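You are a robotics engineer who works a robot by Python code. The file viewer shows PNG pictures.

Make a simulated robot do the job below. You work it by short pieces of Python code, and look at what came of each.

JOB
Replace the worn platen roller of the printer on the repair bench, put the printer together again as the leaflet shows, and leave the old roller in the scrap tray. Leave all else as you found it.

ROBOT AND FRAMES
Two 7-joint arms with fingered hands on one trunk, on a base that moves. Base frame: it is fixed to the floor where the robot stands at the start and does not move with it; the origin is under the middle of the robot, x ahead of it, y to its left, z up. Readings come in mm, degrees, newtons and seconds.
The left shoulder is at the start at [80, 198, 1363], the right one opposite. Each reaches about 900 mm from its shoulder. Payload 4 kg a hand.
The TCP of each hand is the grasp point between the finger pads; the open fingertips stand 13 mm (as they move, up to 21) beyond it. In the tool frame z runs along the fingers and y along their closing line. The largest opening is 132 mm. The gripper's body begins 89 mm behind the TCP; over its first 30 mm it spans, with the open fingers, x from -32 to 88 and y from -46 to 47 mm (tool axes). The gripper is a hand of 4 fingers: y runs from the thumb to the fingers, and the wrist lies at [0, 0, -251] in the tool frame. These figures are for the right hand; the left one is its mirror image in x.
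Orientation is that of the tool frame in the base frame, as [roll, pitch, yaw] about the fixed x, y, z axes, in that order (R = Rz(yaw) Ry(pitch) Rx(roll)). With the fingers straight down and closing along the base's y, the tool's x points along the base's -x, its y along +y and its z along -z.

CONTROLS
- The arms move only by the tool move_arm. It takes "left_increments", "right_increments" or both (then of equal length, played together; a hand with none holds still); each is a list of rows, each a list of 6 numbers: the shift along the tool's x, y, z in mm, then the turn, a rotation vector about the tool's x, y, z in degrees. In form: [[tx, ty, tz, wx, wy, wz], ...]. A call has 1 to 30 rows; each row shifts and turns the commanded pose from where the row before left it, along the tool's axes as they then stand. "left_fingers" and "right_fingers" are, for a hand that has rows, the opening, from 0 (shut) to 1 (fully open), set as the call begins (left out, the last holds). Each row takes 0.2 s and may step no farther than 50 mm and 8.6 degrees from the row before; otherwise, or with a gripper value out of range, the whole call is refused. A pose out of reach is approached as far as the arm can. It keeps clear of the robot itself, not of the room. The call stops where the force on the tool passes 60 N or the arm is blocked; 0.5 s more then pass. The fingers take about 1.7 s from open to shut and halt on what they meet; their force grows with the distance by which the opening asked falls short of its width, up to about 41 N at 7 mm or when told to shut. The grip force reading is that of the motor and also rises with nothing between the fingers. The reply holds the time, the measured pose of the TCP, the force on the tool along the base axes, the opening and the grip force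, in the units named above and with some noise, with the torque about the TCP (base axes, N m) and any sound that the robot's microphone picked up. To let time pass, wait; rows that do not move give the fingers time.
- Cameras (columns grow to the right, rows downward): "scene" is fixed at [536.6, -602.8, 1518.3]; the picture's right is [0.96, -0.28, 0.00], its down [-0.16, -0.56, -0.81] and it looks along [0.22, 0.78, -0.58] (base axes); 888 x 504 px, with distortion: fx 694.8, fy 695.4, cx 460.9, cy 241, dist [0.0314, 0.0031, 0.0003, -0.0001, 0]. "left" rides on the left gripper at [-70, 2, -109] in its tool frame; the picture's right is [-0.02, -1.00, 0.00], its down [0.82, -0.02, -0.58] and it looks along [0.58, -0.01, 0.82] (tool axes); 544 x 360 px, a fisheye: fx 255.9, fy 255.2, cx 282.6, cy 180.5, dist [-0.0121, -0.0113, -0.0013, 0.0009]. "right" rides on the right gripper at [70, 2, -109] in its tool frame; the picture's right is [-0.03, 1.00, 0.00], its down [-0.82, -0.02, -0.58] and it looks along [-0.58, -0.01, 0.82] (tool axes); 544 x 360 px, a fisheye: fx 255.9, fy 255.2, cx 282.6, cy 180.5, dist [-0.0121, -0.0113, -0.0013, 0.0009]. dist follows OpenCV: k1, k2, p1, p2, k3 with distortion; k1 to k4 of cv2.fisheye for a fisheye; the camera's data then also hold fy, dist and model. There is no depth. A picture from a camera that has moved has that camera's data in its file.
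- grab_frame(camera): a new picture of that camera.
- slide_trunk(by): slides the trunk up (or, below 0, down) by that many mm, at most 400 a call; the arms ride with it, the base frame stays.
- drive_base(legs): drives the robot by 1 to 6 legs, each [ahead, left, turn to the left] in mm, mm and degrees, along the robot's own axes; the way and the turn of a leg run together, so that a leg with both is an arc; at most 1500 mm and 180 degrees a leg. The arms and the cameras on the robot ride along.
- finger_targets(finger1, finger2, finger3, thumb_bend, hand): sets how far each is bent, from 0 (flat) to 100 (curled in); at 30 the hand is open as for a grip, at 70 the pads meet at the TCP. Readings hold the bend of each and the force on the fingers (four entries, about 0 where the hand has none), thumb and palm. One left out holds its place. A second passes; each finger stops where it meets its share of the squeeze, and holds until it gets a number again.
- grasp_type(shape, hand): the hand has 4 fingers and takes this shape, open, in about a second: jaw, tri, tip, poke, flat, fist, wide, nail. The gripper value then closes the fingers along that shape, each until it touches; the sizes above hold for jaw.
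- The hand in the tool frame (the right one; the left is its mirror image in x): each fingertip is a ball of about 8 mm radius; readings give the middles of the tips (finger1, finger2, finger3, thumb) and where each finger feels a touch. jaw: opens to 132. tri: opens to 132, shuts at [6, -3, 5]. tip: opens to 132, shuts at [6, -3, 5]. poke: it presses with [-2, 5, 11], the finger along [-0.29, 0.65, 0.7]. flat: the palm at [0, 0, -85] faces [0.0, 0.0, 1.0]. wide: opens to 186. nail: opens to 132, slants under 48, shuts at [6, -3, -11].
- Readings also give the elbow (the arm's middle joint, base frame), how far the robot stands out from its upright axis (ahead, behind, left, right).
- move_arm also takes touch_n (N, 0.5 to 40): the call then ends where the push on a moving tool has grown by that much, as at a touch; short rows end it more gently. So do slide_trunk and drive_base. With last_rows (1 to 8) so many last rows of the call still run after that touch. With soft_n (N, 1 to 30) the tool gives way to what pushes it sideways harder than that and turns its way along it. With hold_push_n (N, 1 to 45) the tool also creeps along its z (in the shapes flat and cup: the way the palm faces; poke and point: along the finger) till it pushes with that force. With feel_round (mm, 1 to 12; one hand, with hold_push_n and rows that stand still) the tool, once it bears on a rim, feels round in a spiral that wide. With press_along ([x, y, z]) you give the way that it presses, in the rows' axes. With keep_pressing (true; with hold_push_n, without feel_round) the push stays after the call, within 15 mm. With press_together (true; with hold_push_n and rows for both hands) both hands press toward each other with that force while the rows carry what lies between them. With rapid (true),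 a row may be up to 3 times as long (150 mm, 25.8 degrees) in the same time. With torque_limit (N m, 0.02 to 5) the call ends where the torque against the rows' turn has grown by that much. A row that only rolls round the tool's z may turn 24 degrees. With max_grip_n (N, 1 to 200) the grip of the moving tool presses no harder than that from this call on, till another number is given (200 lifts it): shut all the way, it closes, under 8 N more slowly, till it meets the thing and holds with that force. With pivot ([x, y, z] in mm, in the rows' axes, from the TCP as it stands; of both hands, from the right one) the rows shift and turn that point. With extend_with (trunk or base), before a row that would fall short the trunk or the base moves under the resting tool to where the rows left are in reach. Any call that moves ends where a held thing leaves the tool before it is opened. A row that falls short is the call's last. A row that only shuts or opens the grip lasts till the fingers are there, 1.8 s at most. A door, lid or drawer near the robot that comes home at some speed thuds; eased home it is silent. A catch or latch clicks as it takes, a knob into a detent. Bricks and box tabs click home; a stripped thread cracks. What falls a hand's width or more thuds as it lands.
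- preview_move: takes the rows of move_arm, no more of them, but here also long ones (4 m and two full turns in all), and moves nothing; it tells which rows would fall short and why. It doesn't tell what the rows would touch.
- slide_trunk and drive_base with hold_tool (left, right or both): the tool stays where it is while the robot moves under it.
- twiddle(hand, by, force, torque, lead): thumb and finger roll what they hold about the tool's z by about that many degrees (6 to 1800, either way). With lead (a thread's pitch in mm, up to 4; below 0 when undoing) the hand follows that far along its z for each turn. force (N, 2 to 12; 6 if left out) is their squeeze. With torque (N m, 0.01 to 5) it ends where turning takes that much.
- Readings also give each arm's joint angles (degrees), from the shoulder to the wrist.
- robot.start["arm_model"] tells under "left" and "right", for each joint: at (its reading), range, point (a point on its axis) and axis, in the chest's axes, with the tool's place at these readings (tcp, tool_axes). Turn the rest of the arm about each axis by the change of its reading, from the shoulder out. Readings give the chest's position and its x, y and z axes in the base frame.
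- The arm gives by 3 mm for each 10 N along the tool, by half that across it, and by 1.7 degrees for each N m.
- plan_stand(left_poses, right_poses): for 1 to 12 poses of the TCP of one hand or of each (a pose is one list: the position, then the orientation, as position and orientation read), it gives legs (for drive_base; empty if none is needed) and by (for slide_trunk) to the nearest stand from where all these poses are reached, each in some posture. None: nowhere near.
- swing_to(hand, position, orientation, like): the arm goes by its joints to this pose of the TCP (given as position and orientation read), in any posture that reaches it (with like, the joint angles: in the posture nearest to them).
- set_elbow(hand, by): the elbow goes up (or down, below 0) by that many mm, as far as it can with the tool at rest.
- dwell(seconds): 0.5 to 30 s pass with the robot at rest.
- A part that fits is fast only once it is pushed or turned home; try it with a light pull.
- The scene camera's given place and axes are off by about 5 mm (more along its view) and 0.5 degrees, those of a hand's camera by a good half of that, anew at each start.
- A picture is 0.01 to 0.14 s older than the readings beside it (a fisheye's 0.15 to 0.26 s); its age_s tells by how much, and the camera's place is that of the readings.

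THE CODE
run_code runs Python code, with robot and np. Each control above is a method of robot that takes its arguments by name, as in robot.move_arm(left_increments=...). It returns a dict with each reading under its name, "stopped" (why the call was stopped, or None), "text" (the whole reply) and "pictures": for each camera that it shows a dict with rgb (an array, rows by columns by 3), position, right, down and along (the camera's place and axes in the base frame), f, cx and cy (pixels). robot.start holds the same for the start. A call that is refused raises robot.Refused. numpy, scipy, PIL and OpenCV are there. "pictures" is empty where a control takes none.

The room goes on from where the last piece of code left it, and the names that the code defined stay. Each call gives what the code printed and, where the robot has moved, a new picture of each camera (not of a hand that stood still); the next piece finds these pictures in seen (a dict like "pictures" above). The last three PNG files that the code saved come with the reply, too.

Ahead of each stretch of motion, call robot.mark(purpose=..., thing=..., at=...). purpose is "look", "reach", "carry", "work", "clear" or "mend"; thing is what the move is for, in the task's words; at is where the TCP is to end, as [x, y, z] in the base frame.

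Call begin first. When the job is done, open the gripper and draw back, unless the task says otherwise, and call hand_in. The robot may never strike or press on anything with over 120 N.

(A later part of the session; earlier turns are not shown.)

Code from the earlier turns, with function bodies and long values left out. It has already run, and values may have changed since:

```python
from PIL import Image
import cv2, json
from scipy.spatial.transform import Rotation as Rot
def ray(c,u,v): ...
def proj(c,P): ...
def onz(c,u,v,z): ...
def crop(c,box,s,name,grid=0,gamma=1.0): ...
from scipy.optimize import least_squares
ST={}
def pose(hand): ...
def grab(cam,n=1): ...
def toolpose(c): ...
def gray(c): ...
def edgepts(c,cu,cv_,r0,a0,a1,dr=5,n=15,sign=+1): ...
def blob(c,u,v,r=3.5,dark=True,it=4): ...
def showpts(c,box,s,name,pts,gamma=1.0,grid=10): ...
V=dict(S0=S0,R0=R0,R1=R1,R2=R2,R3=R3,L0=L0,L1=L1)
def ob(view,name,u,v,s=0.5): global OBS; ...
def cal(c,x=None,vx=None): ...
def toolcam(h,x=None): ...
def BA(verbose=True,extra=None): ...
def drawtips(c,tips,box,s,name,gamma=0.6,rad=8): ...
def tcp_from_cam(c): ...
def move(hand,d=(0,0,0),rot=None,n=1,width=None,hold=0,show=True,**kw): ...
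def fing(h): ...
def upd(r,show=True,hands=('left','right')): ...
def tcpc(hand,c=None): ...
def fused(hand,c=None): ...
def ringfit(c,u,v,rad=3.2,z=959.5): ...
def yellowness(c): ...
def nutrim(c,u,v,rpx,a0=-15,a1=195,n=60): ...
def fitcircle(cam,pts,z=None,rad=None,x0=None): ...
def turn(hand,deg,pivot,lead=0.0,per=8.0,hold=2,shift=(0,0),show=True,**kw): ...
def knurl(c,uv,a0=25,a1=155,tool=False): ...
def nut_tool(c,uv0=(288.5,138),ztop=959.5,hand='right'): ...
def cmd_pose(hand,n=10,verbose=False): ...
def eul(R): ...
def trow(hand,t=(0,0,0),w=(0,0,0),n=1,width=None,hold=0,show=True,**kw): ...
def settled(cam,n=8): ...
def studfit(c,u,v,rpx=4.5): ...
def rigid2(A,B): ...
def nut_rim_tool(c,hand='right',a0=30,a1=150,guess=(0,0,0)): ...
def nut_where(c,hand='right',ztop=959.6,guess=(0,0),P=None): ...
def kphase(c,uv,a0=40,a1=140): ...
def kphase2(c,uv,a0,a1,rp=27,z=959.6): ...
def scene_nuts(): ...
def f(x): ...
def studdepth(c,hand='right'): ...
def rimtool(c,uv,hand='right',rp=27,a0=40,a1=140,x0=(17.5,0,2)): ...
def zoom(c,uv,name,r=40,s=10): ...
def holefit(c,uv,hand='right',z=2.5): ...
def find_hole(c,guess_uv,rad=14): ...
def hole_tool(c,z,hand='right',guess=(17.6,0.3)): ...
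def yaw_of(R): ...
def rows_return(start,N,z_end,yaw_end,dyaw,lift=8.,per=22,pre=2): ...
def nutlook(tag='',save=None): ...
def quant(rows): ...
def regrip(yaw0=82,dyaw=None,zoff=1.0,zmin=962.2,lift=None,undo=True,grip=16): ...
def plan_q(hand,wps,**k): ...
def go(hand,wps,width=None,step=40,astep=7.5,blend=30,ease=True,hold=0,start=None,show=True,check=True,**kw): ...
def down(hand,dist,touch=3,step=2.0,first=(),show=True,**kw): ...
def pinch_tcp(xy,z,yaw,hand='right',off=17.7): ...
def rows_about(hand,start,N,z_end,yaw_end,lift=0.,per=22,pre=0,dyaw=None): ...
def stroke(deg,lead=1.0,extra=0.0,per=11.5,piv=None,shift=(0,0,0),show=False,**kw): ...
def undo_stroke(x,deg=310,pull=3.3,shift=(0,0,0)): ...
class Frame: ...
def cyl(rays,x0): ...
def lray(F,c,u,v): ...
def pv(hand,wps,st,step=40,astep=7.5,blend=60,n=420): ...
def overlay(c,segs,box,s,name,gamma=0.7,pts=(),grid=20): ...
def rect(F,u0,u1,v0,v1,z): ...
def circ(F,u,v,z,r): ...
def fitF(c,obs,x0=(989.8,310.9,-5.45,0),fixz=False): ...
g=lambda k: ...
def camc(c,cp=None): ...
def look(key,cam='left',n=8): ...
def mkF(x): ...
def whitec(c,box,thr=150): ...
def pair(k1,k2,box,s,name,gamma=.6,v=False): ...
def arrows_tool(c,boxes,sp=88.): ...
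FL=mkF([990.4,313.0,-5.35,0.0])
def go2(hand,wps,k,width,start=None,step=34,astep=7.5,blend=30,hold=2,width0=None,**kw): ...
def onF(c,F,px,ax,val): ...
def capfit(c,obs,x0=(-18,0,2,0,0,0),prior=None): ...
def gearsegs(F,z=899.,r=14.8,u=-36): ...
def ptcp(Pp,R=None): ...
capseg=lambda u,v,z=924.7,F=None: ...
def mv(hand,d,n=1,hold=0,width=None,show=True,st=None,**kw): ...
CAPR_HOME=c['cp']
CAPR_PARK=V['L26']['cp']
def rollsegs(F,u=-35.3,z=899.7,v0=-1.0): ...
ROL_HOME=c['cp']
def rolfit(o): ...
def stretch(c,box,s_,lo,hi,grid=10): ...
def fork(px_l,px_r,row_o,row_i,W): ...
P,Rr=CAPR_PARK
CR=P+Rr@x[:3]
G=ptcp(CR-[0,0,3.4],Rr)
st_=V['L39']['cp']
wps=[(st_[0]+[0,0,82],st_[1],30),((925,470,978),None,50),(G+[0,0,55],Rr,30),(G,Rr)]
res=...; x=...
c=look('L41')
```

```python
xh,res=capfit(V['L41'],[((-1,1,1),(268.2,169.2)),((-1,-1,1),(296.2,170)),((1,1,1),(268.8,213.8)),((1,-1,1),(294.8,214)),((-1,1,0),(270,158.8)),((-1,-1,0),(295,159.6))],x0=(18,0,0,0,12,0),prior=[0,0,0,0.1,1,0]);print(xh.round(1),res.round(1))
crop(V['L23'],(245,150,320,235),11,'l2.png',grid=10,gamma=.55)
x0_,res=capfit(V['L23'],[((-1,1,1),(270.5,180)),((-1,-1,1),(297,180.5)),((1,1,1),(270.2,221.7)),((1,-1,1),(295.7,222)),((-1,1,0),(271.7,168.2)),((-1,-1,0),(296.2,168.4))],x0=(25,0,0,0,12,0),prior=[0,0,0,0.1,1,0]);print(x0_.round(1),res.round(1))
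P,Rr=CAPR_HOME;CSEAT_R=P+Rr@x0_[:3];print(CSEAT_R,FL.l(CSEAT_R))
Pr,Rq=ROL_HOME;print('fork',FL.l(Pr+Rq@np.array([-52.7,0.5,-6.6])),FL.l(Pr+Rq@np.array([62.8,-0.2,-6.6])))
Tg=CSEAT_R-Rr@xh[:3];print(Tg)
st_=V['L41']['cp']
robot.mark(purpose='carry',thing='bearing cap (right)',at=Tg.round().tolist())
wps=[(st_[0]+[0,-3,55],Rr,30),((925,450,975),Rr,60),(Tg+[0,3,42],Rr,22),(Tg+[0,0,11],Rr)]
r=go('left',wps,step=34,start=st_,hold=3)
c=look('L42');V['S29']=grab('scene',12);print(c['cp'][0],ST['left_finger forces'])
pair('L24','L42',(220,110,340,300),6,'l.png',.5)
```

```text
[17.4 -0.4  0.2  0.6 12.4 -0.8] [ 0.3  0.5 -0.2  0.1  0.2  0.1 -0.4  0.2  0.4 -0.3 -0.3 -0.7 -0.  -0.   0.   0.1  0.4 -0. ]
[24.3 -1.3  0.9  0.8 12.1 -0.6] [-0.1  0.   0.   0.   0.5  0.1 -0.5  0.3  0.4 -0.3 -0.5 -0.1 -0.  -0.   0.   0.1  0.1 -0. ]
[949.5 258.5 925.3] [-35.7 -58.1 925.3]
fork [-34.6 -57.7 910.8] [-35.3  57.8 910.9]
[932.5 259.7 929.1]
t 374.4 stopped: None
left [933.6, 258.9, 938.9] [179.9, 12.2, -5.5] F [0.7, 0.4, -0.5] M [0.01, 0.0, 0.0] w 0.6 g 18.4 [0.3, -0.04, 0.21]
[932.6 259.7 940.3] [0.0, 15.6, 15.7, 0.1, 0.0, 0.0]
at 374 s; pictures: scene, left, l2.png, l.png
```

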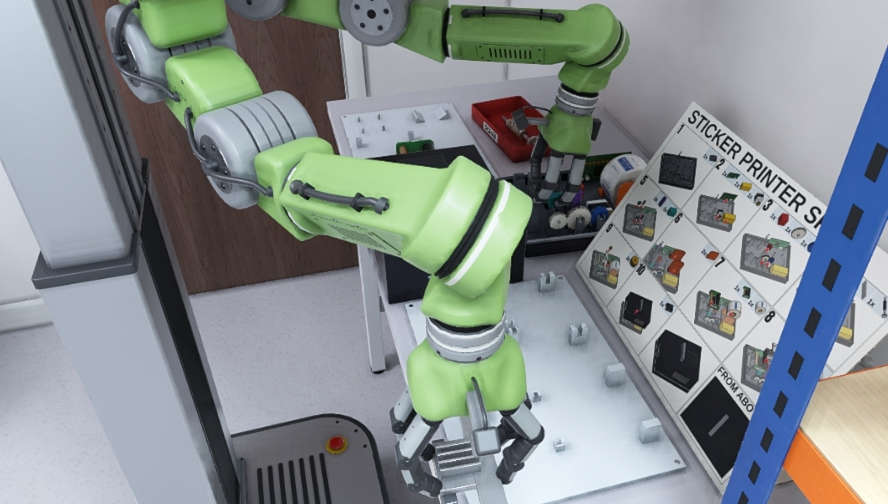

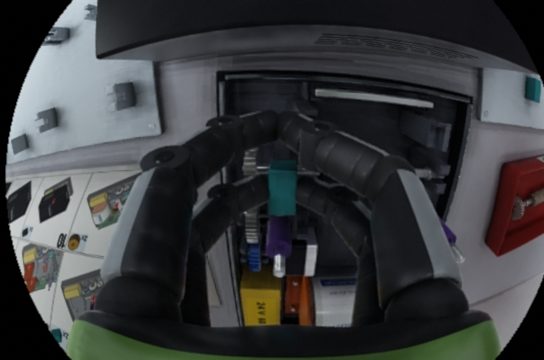

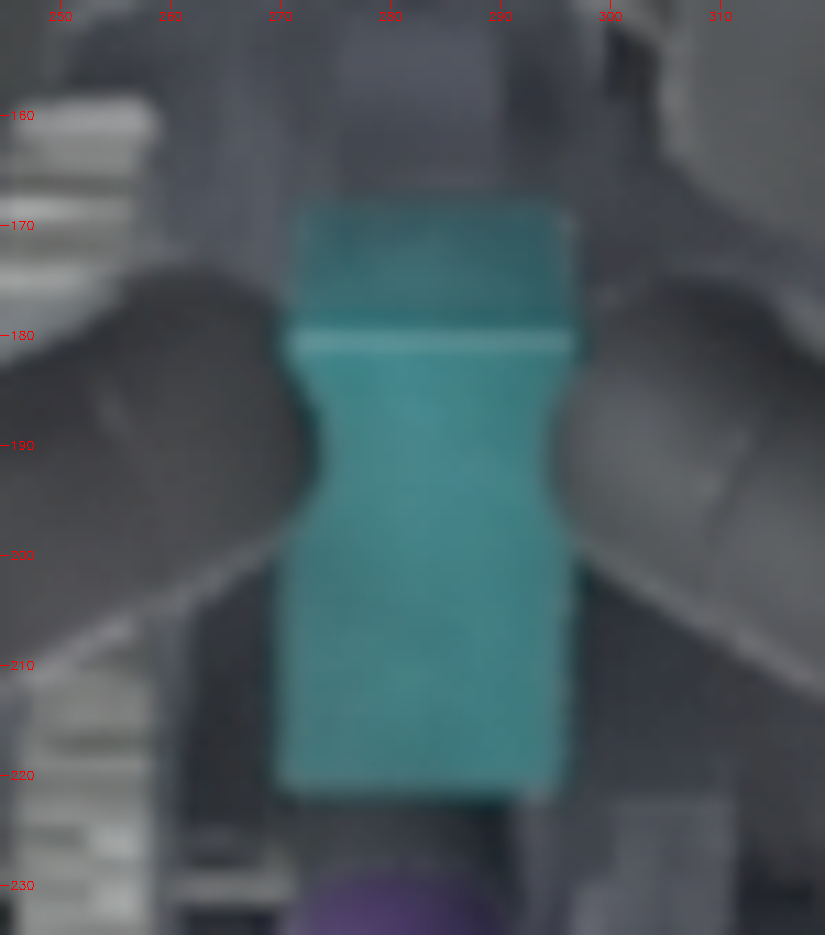

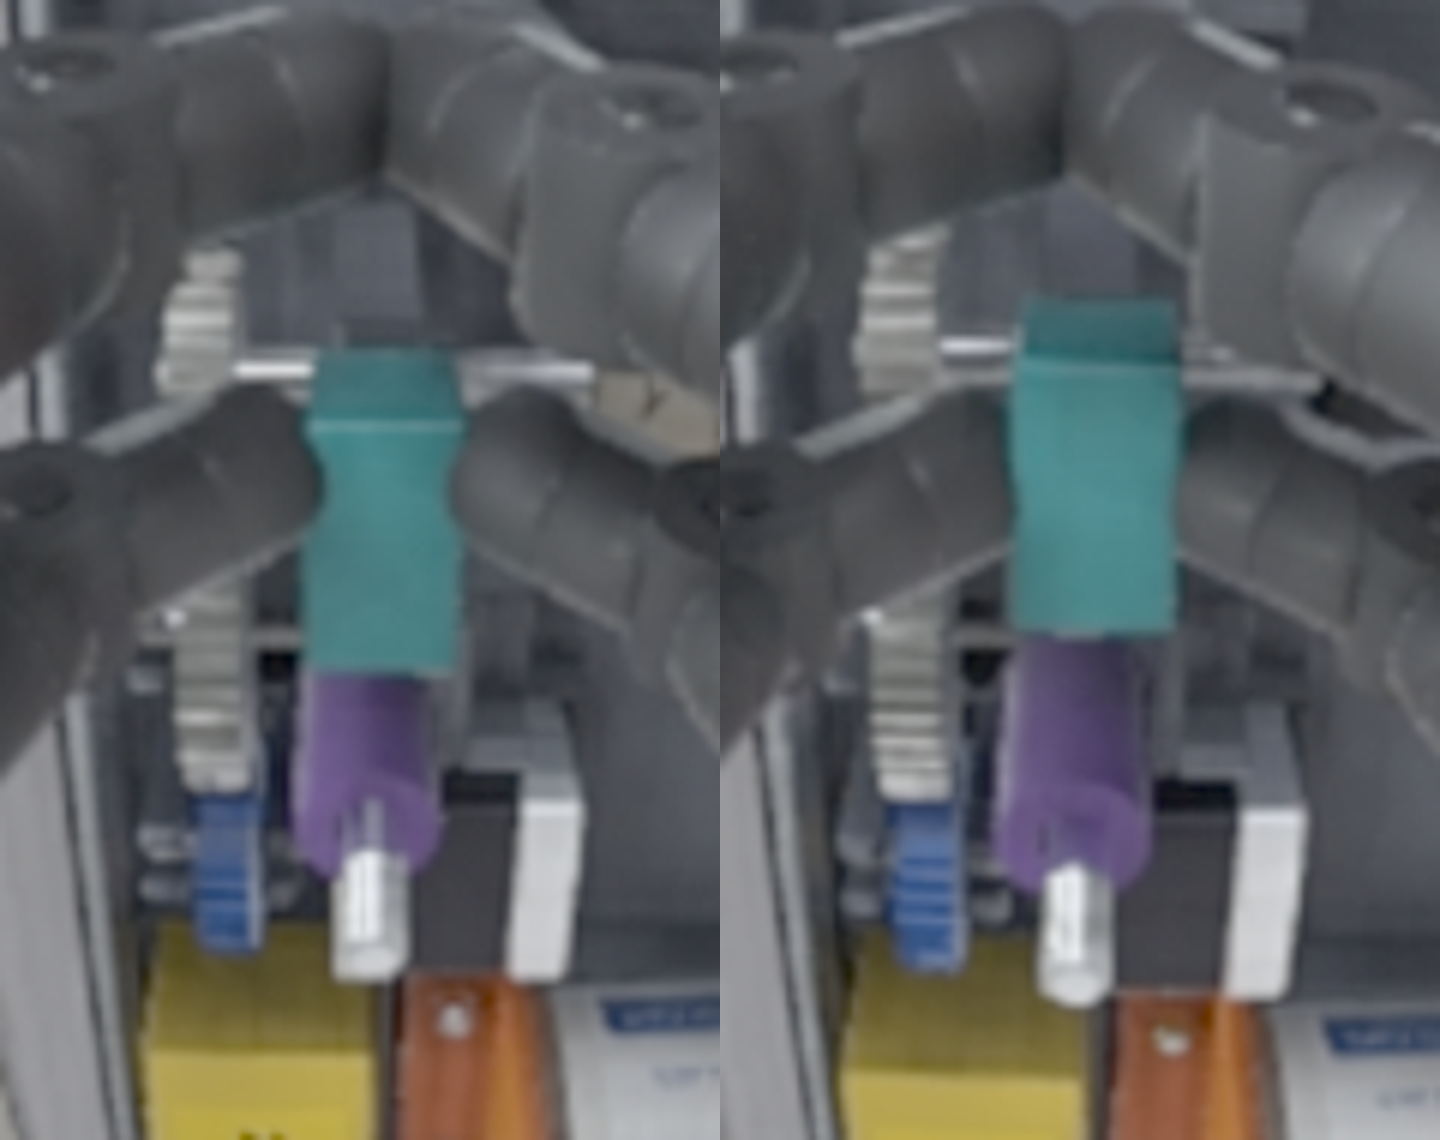

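```python
from scipy.ndimage import map_coordinates
def rays(c,uv):
    return np.array([ray(c,u,v)[1] for u,v in uv])
def relpose(ref,new,feats,half=7,srch=7,rotprior=0.3,show=None,init=None):
    """true pose of the hand in 'new', in the commanded frame of 'ref'. feats: (col,row,z) in the ref picture"""
    cr=camc(ref);P0,R0_=init or new['cp'];gr=ref['f32'];gn=new['f32'];tc=toolcam(ref['cam'])
    X=np.array([onz(cr,u,v,z) for u,v,z in feats]);x=np.zeros(6)
    def posef(x): return (P0+x[:3],Rot.from_rotvec(np.radians(x[3:])).as_matrix()@R0_)
    for it in range(2):
        cn=camc(new,posef(x));obs=[];sc=[]
        for Xi in X:
            p=proj(cn,Xi)[0];pi=np.round(p).astype(int)
            g=np.mgrid[-half:half+1,-half:half+1];uv=np.stack([g[1].ravel()+pi[0],g[0].ravel()+pi[1]],1)
            d=rays(cn,uv);o=cn['position'];W=o+d*((Xi[2]-o[2])/d[:,2])[:,None];q=proj(cr,W)
            T=np.stack([map_coordinates(gr[...,k],[q[:,1],q[:,0]],order=1) for k in range(3)],1).reshape(2*half+1,2*half+1,3).astype(np.float32)
            s_=srch if it==0 else 3
            y0,x0=pi[1]-half-s_,pi[0]-half-s_
            if y0<0 or x0<0 or pi[1]+half+s_>=360 or pi[0]+half+s_>=544: obs.append(p);sc.append(0);continue
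            m=cv2.matchTemplate(gn[y0:pi[1]+half+s_+1,x0:pi[0]+half+s_+1].astype(np.float32),T,cv2.TM_CCOEFF_NORMED)
            j,i=np.unravel_index(m.argmax(),m.shape);dx=dy=0
            if 0<i<m.shape[1]-1 and 0<j<m.shape[0]-1:
                dx=.5*(m[j,i-1]-m[j,i+1])/(m[j,i-1]-2*m[j,i]+m[j,i+1]);dy=.5*(m[j-1,i]-m[j+1,i])/(m[j-1,i]-2*m[j,i]+m[j+1,i]);sc.append(m.max())
            else: sc.append(0)
            obs.append(p+[i+dx-s_,j+dy-s_])
        obs=np.array(obs);w=(np.array(sc)>0.7)*1.
        def f(x): return np.r_[((proj(camc(new,posef(x)),X)-obs)*w[:,None]).ravel()/0.4,x[3:]/rotprior]
        s2=least_squares(f,x,loss='soft_l1');x=s2.x
    res=(s2.fun[:-3]*0.4).reshape(-1,2)
    if show: print('corr',x.round(2),'\nscore',np.round(sc,2),'\nres',res.round(1).tolist())
    return posef(x)
FT_R=[(281.5,292,959.1),(273,270,942),(312,257,892),(312,286,892),(255,283,912),(252,255,915),(318,105,908),(222,90,878),(150,134,858.5),(486,113,857),(247,303,893),(296,290,870),(432,117,908),(120,101,880)]
a=np.array(V['L23']['rgb']).copy()
for u,v,z in FT_R: cv2.rectangle(a,(int(u-7),int(v-7)),(int(u+7),int(v+7)),(255,255,0),1)
crop(a,(80,60,520,330),3,'l.png',gamma=.6)
for k in('L24','L42'):
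    Pp,Rp=relpose(V['L23'],V[k],FT_R,show=True);print(k,Pp,FL.l(Pp+Rp@(xh[:3] if k=='L42' else x0_[:3])))
```

```text
corr [ 0.2  0.2  0.2 -0.  -0.3 -0.1] 
score [0.9 1.  1.  1.  0.9 0.9 1.  0.9 1.  1.  1.  0.8 1.  1. ] 
res [[0.5, -0.1], [-0.1, 0.9], [0.2, -0.1], [0.1, 0.3], [-0.3, -0.0], [0.1, -0.4], [-0.7, -0.1], [0.1, -0.0], [-0.1, -0.3], [-0.0, -0.1], [-0.0, 0.8], [-0.1, -0.2], [-0.0, 0.2], [0.5, 0.0]]
L24 [926.1 259.6 949.3] [-35.5 -57.9 943.6]
corr [-0.3  0.6 -0.6 -0.2  0.   0.2] 
score [1.  0.9 1.  1.  0.9 0.9 1.  0.9 0.9 1.  1.  0.8 1.  0.8] 
res [[0.2, -0.1], [-0.1, 0.9], [0.2, -0.1], [0.1, 0.4], [-0.5, 0.0], [0.3, -0.3], [-1.0, -0.0], [-0.0, 0.3], [-0.3, -0.1], [-0.3, -0.2], [0.1, 0.3], [-0.4, -0.9], [1.2, 0.1], [1.5, -0.1]]
L42 [932.2 260.3 939.7] [-36.  -57.4 935.9]
at 374 s; pictures: l.png
```

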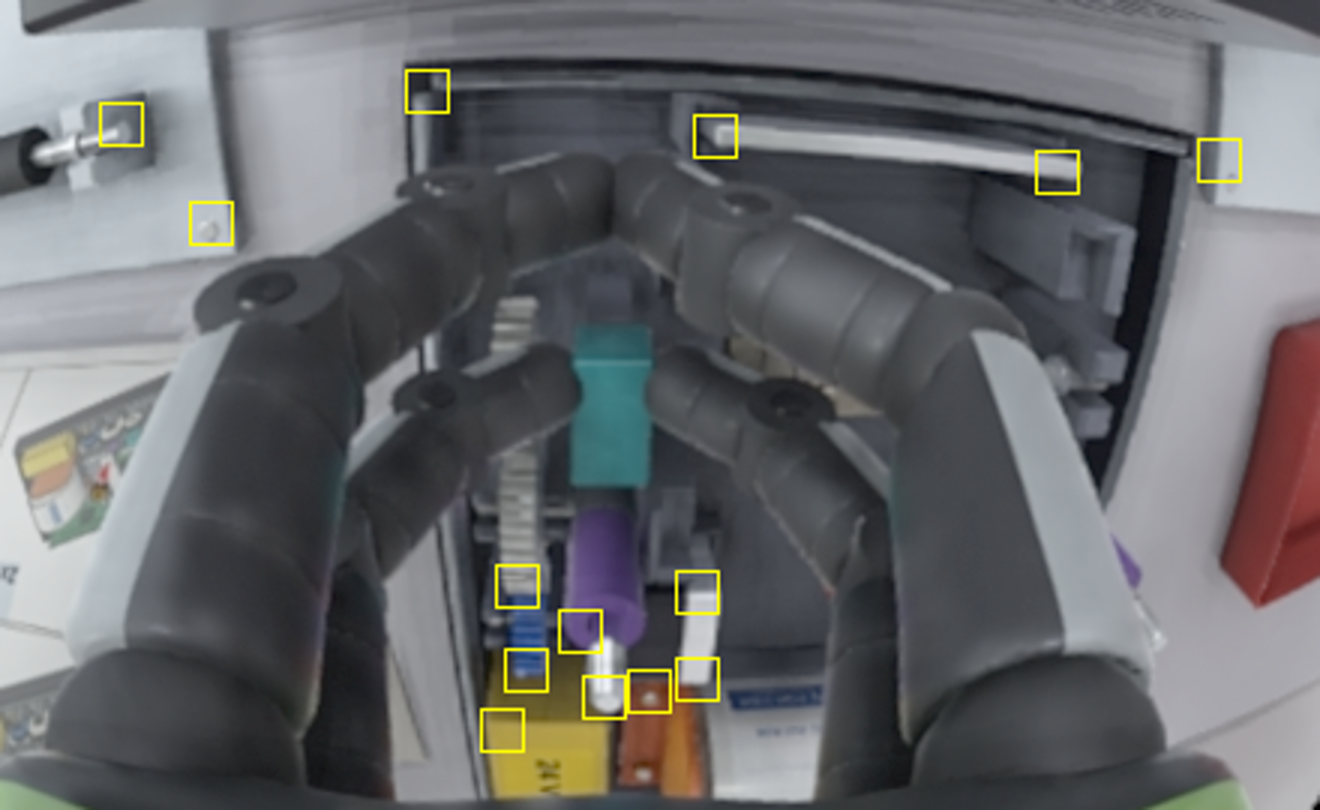

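```python
r=mv('left',[0.2,-0.9,-4],2,hold=2,st=V['L42']['cp'])
c=look('L43');Pp,Rp=relpose(V['L23'],V['L43'],FT_R[:-1],show=True);print(Pp,FL.l(Pp+Rp@xh[:3]))
Image.fromarray(np.hstack([stretch(V[k],(245,135,320,220),9,5,130) for k in('L23','L43')])).save('l.png')
```

```text
t 375.3 stopped: None
left [934.0, 259.5, 934.8] [179.9, 12.2, -5.5] F [0.1, -0.1, -0.2] M [0.01, 0.0, 0.03] w 0.6 g 18.0 [-0.18, -0.26, -0.16]
corr [-0.3  0.9 -0.4 -0.2  0.2  0.2] 
score [1.  0.9 1.  1.  0.9 0.9 1.  0.9 1.  1.  1.  0.9 1. ] 
res [[0.2, -0.0], [-0.3, 0.6], [0.1, -0.1], [0.1, 0.4], [-0.2, -0.5], [0.2, -0.0], [-0.3, 0.0], [0.1, -0.1], [0.0, -0.2], [-0.2, -0.2], [0.2, 0.3], [-0.1, -0.3], [0.1, 0.2]]
[932.5 259.7 935.9] [-35.7 -58.  932.1]
at 375 s; pictures: scene, left, l.png
```

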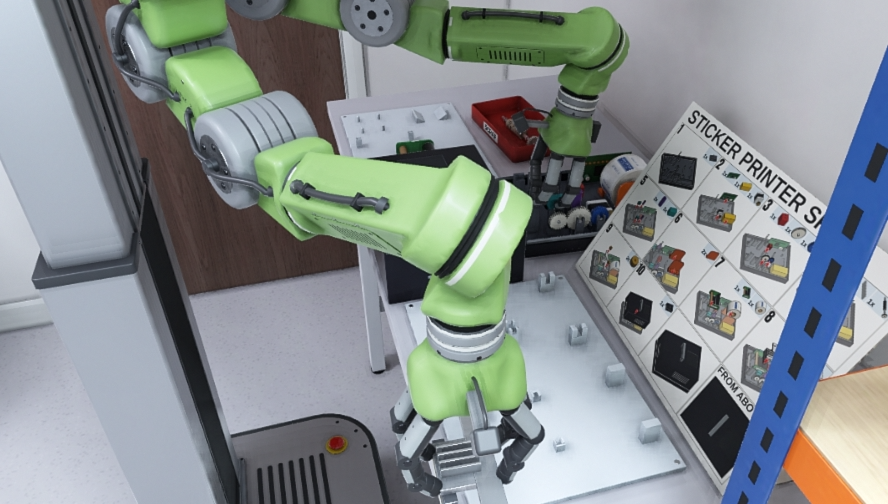

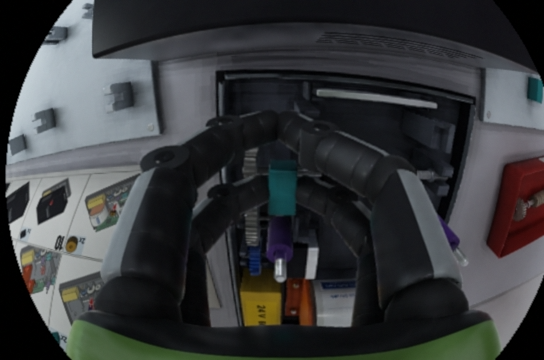

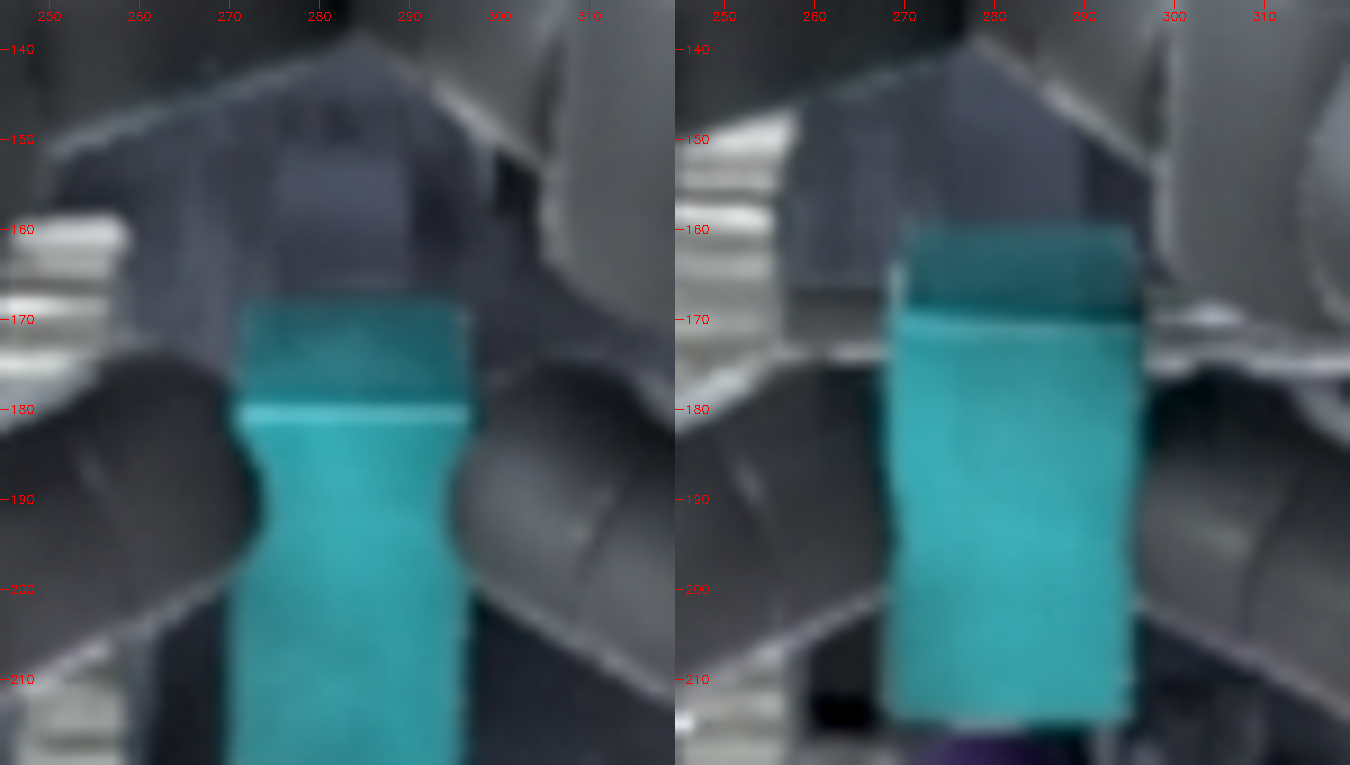

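```python
P,Rr=V['L43']['cp']
rows=quant([np.r_[Rr.T@np.array(d),0,0,0] for d in [(0,-0.3,-1.5),(0,-0.1,-1.5),(0,0,-1.5),(0,0,-1.5),(0,0,-1.2),(0,0,-1.0)]])+[[0]*6]*2
r=upd(robot.move_arm(left_increments=rows,touch_n=7),True,('left',))
print(ST['left_fingertips'],ST['left_finger forces'],ST.get('left_touch'))
c=look('L44');Pp,Rp=relpose(V['L23'],V['L44'],FT_R[:-1],show=False);print(c['cp'][0],Pp,FL.l(Pp+Rp@xh[:3]))
Image.fromarray(np.hstack([stretch(V[k],(245,135,320,220),9,5,130) for k in('L43','L44')])).save('l.png')
```

```text
t 377.1 stopped: None
left [933.5, 258.7, 929.1] [179.8, 12.2, -5.5] F [-0.7, 0.5, 0.5] M [0.02, 0.03, 0.04] w 0.6 g 18.1 [-0.6, 0.16, 0.28]
[[-18.3, 6.8, 4.8], [17.7, 12.0, 3.5], [18.8, -13.1, 3.7], [-18.2, -3.5, 4.1]] [0.0, 17.1, 16.3, 0.1, 0.0, 0.1] [None, [18.2, 6.9, 4.1], [17.0, -8.1, 3.8], None]
[932.8 258.4 928.3] [932.6 259.2 928.9] [-35.6 -58.5 925.1]
at 377 s; pictures: scene, left, l.png
```

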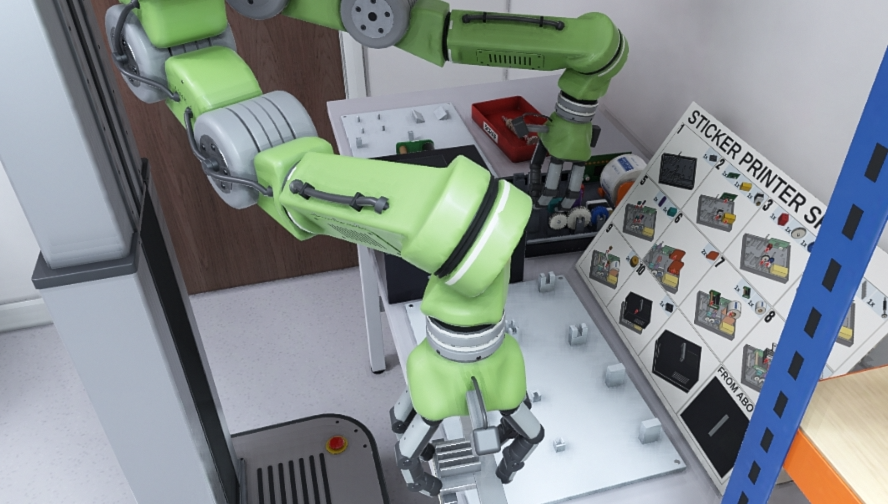

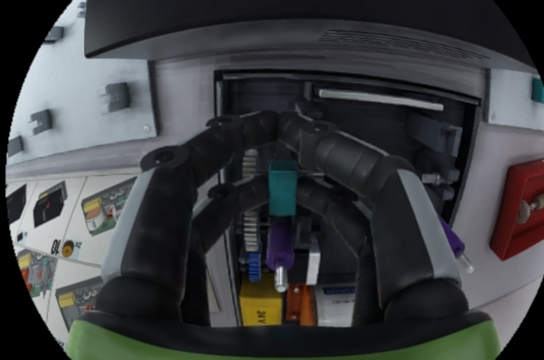

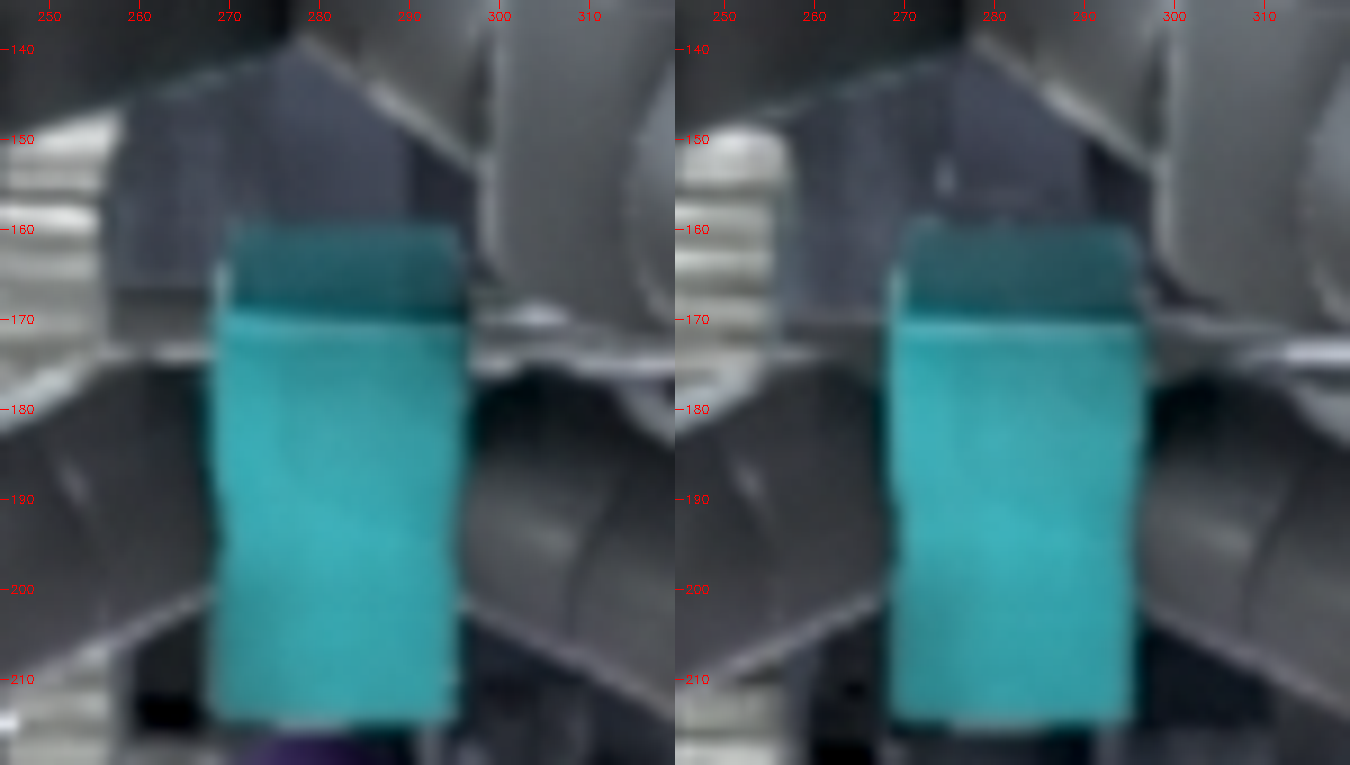

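```python
robot.mark(purpose='work',thing='bearing cap (right)',at=[933,258,927])
P,Rr=V['L44']['cp']
rows=quant([np.r_[Rr.T@np.array([0,0,-0.8]),0,0,0]]*4)+[[0]*6]*2
r=upd(robot.move_arm(left_increments=rows,touch_n=14),True,('left',))
print(ST['left_fingertips'],ST['left_finger forces'],ST.get('left_touch'))
c=look('L45');Pp,Rp=relpose(V['L23'],V['L45'],FT_R[:-1],show=False);print(c['cp'][0],Pp,FL.l(Pp+Rp@xh[:3]))
Image.fromarray(np.hstack([stretch(V[k],(245,135,320,220),9,5,130) for k in('L44','L45')])).save('l.png')
```

```text
t 378.5 stopped: None
left [933.2, 258.5, 926.8] [179.9, 11.8, -5.2] F [0.2, 1.0, 4.8] M [-0.03, -0.08, 0.03] w 0.7 g 18.5 [0.23, 1.68, 3.57]
[[-18.3, 6.8, 4.8], [17.8, 11.0, 4.2], [18.8, -13.1, 3.7], [-18.2, -3.5, 4.1]] [0.0, 18.7, 17.5, 0.0, 0.1, 0.1] [None, [19.1, 7.6, 4.7], [18.0, -8.0, 3.7], None]
[932.9 258.4 925. ] [932.5 259.  927. ] [-35.6 -58.7 923.3]
at 379 s; pictures: scene, l.png
```

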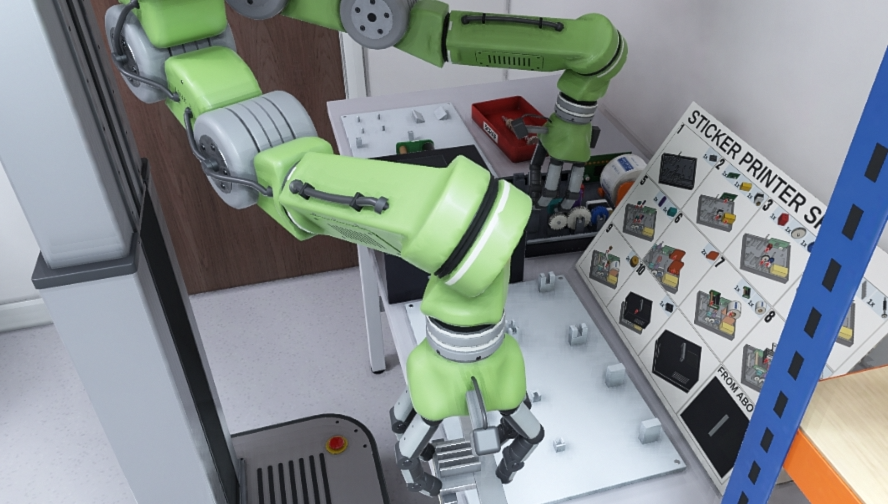

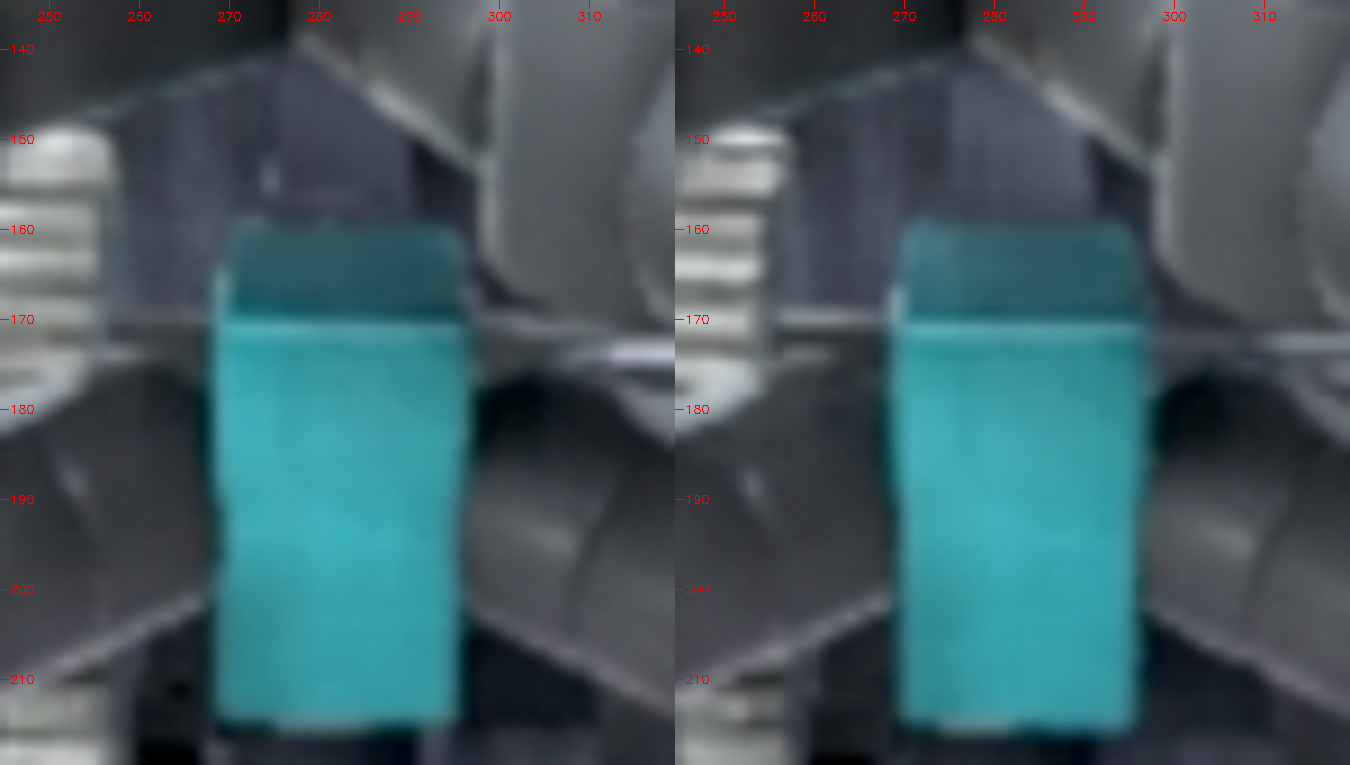

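```python
P,Rr=V['L45']['cp']
rows=quant([np.r_[Rr.T@np.array([0,0.15,-0.8]),0,0,0]]*4)+[[0]*6]*2
r=upd(robot.move_arm(left_increments=rows,touch_n=12),True,('left',))
print(ST['left_fingertips'],ST['left_finger forces'],ST.get('left_touch'))
c=look('L46');Pp,Rp=relpose(V['L23'],V['L46'],FT_R[:-1],show=False);print(c['cp'][0],Pp,FL.l(Pp+Rp@xh[:3]))
Image.fromarray(np.hstack([stretch(V[k],(245,135,320,220),9,5,130) for k in('L45','L46')])).save('l.png')
V['S30']=grab('scene',12);pair('S15','S30',(525,180,595,240),10,'s.png',.6)
```

```text
t 379.9 stopped: None
left [933.7, 259.2, 925.5] [179.9, 11.6, -5.3] F [-2.3, 0.7, 10.2] M [0.0, -0.14, -0.01] w 1.1 g 18.1 [-2.24, 0.45, 9.91]
  > heard: snap
[[-18.3, 6.8, 4.8], [17.8, 11.0, 4.2], [18.8, -13.1, 3.7], [-18.2, -3.5, 4.1]] [0.0, 20.3, 18.4, 0.0, 0.0, 0.1] [None, [18.9, 6.9, 4.4], [17.5, -7.9, 4.0], None]
[932.9 259.  921.9] [932.4 259.  926.6] [-35.7 -58.7 922.9]
at 380 s; pictures: scene, l.png, s.png
```

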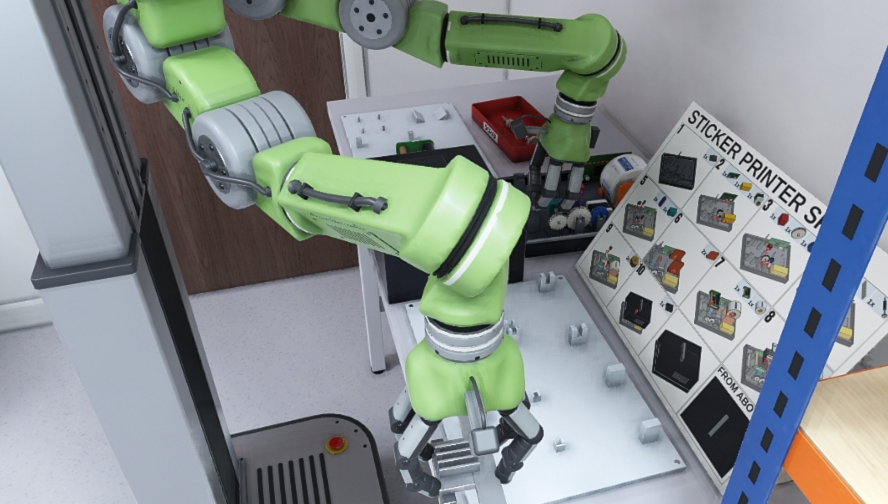

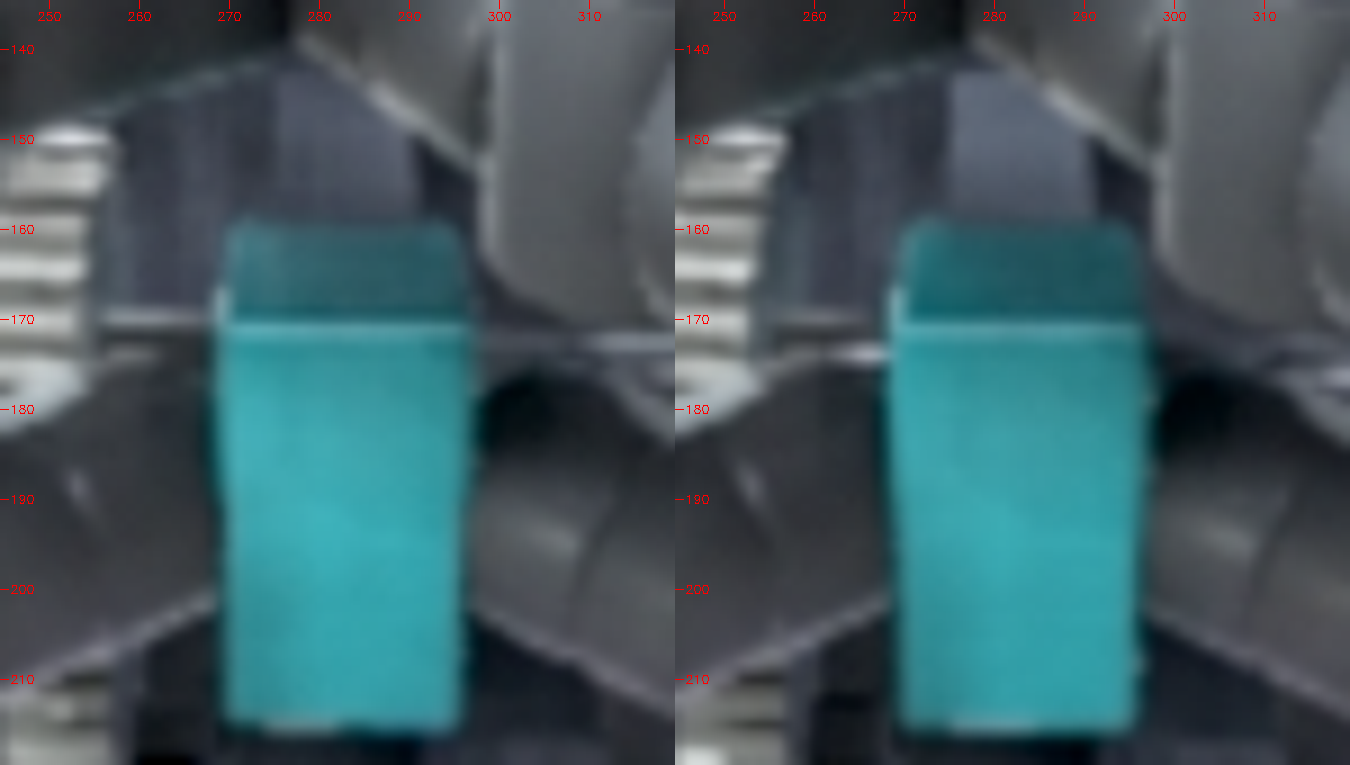

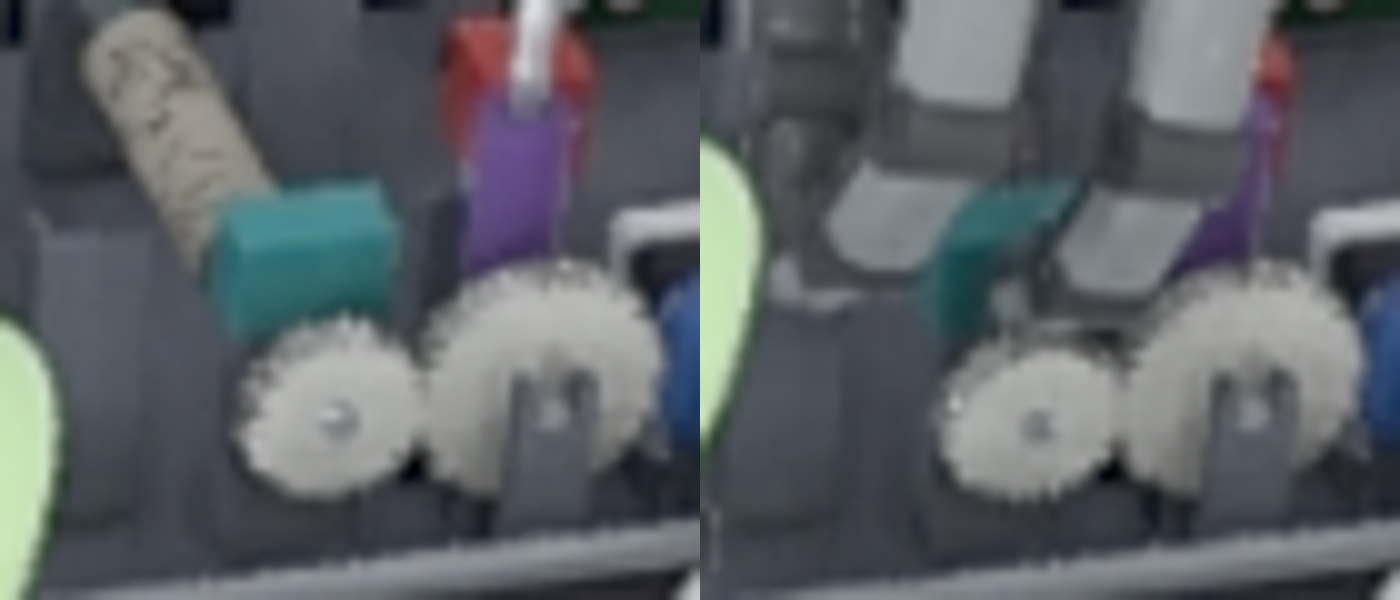

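```python
CAPR_SNAP=V['L46']['cp']
P,Rr=CAPR_SNAP
robot.mark(purpose='clear',thing='bearing cap (right)',at=[930,262,965])
r=mv('left',[0,0,4.4],2,hold=0,st=CAPR_SNAP)
rows=quant([np.r_[Rr.T@np.array([0,0,d]),0,0,0] for d in(0.3,1,2.5,4,5,5)])+[[0]*6]*2
r=upd(robot.move_arm(left_increments=rows,left_fingers=14.5/132,touch_n=7),True,('left',))
print(ST['left_fingertips'],ST['left_finger forces'],ST.get('left_touch'))
c=look('L47');V['S31']=grab('scene',12);pair('S15','S31',(525,180,595,240),10,'s.png',.6)
pair('L21','L47',(220,110,340,300),5,'l.png',.5)
```

```text
t 380.5 stopped: None
left [933.3, 258.3, 926.9] [179.9, 12.0, -5.3] F [-1.3, -1.8, 2.0] M [0.0, -0.02, -0.04] w 1.0 g 17.8 
t 383.0 stopped: None
left [933.0, 260.4, 944.6] [179.9, 12.1, -5.4] F [-0.1, 0.4, 0.0] M [0.02, -0.01, 0.0] w 13.7 g 0.1 [-0.1, -0.17, 0.1]
[[-18.4, 14.2, 4.1], [18.1, 14.3, 6.0], [18.4, -15.3, 5.4], [-18.7, -15.1, 6.6]] [0.0, 0.0, 0.0, 0.0, 0.0, 0.0] None
at 383 s; pictures: scene, left, s.png, l.png
```

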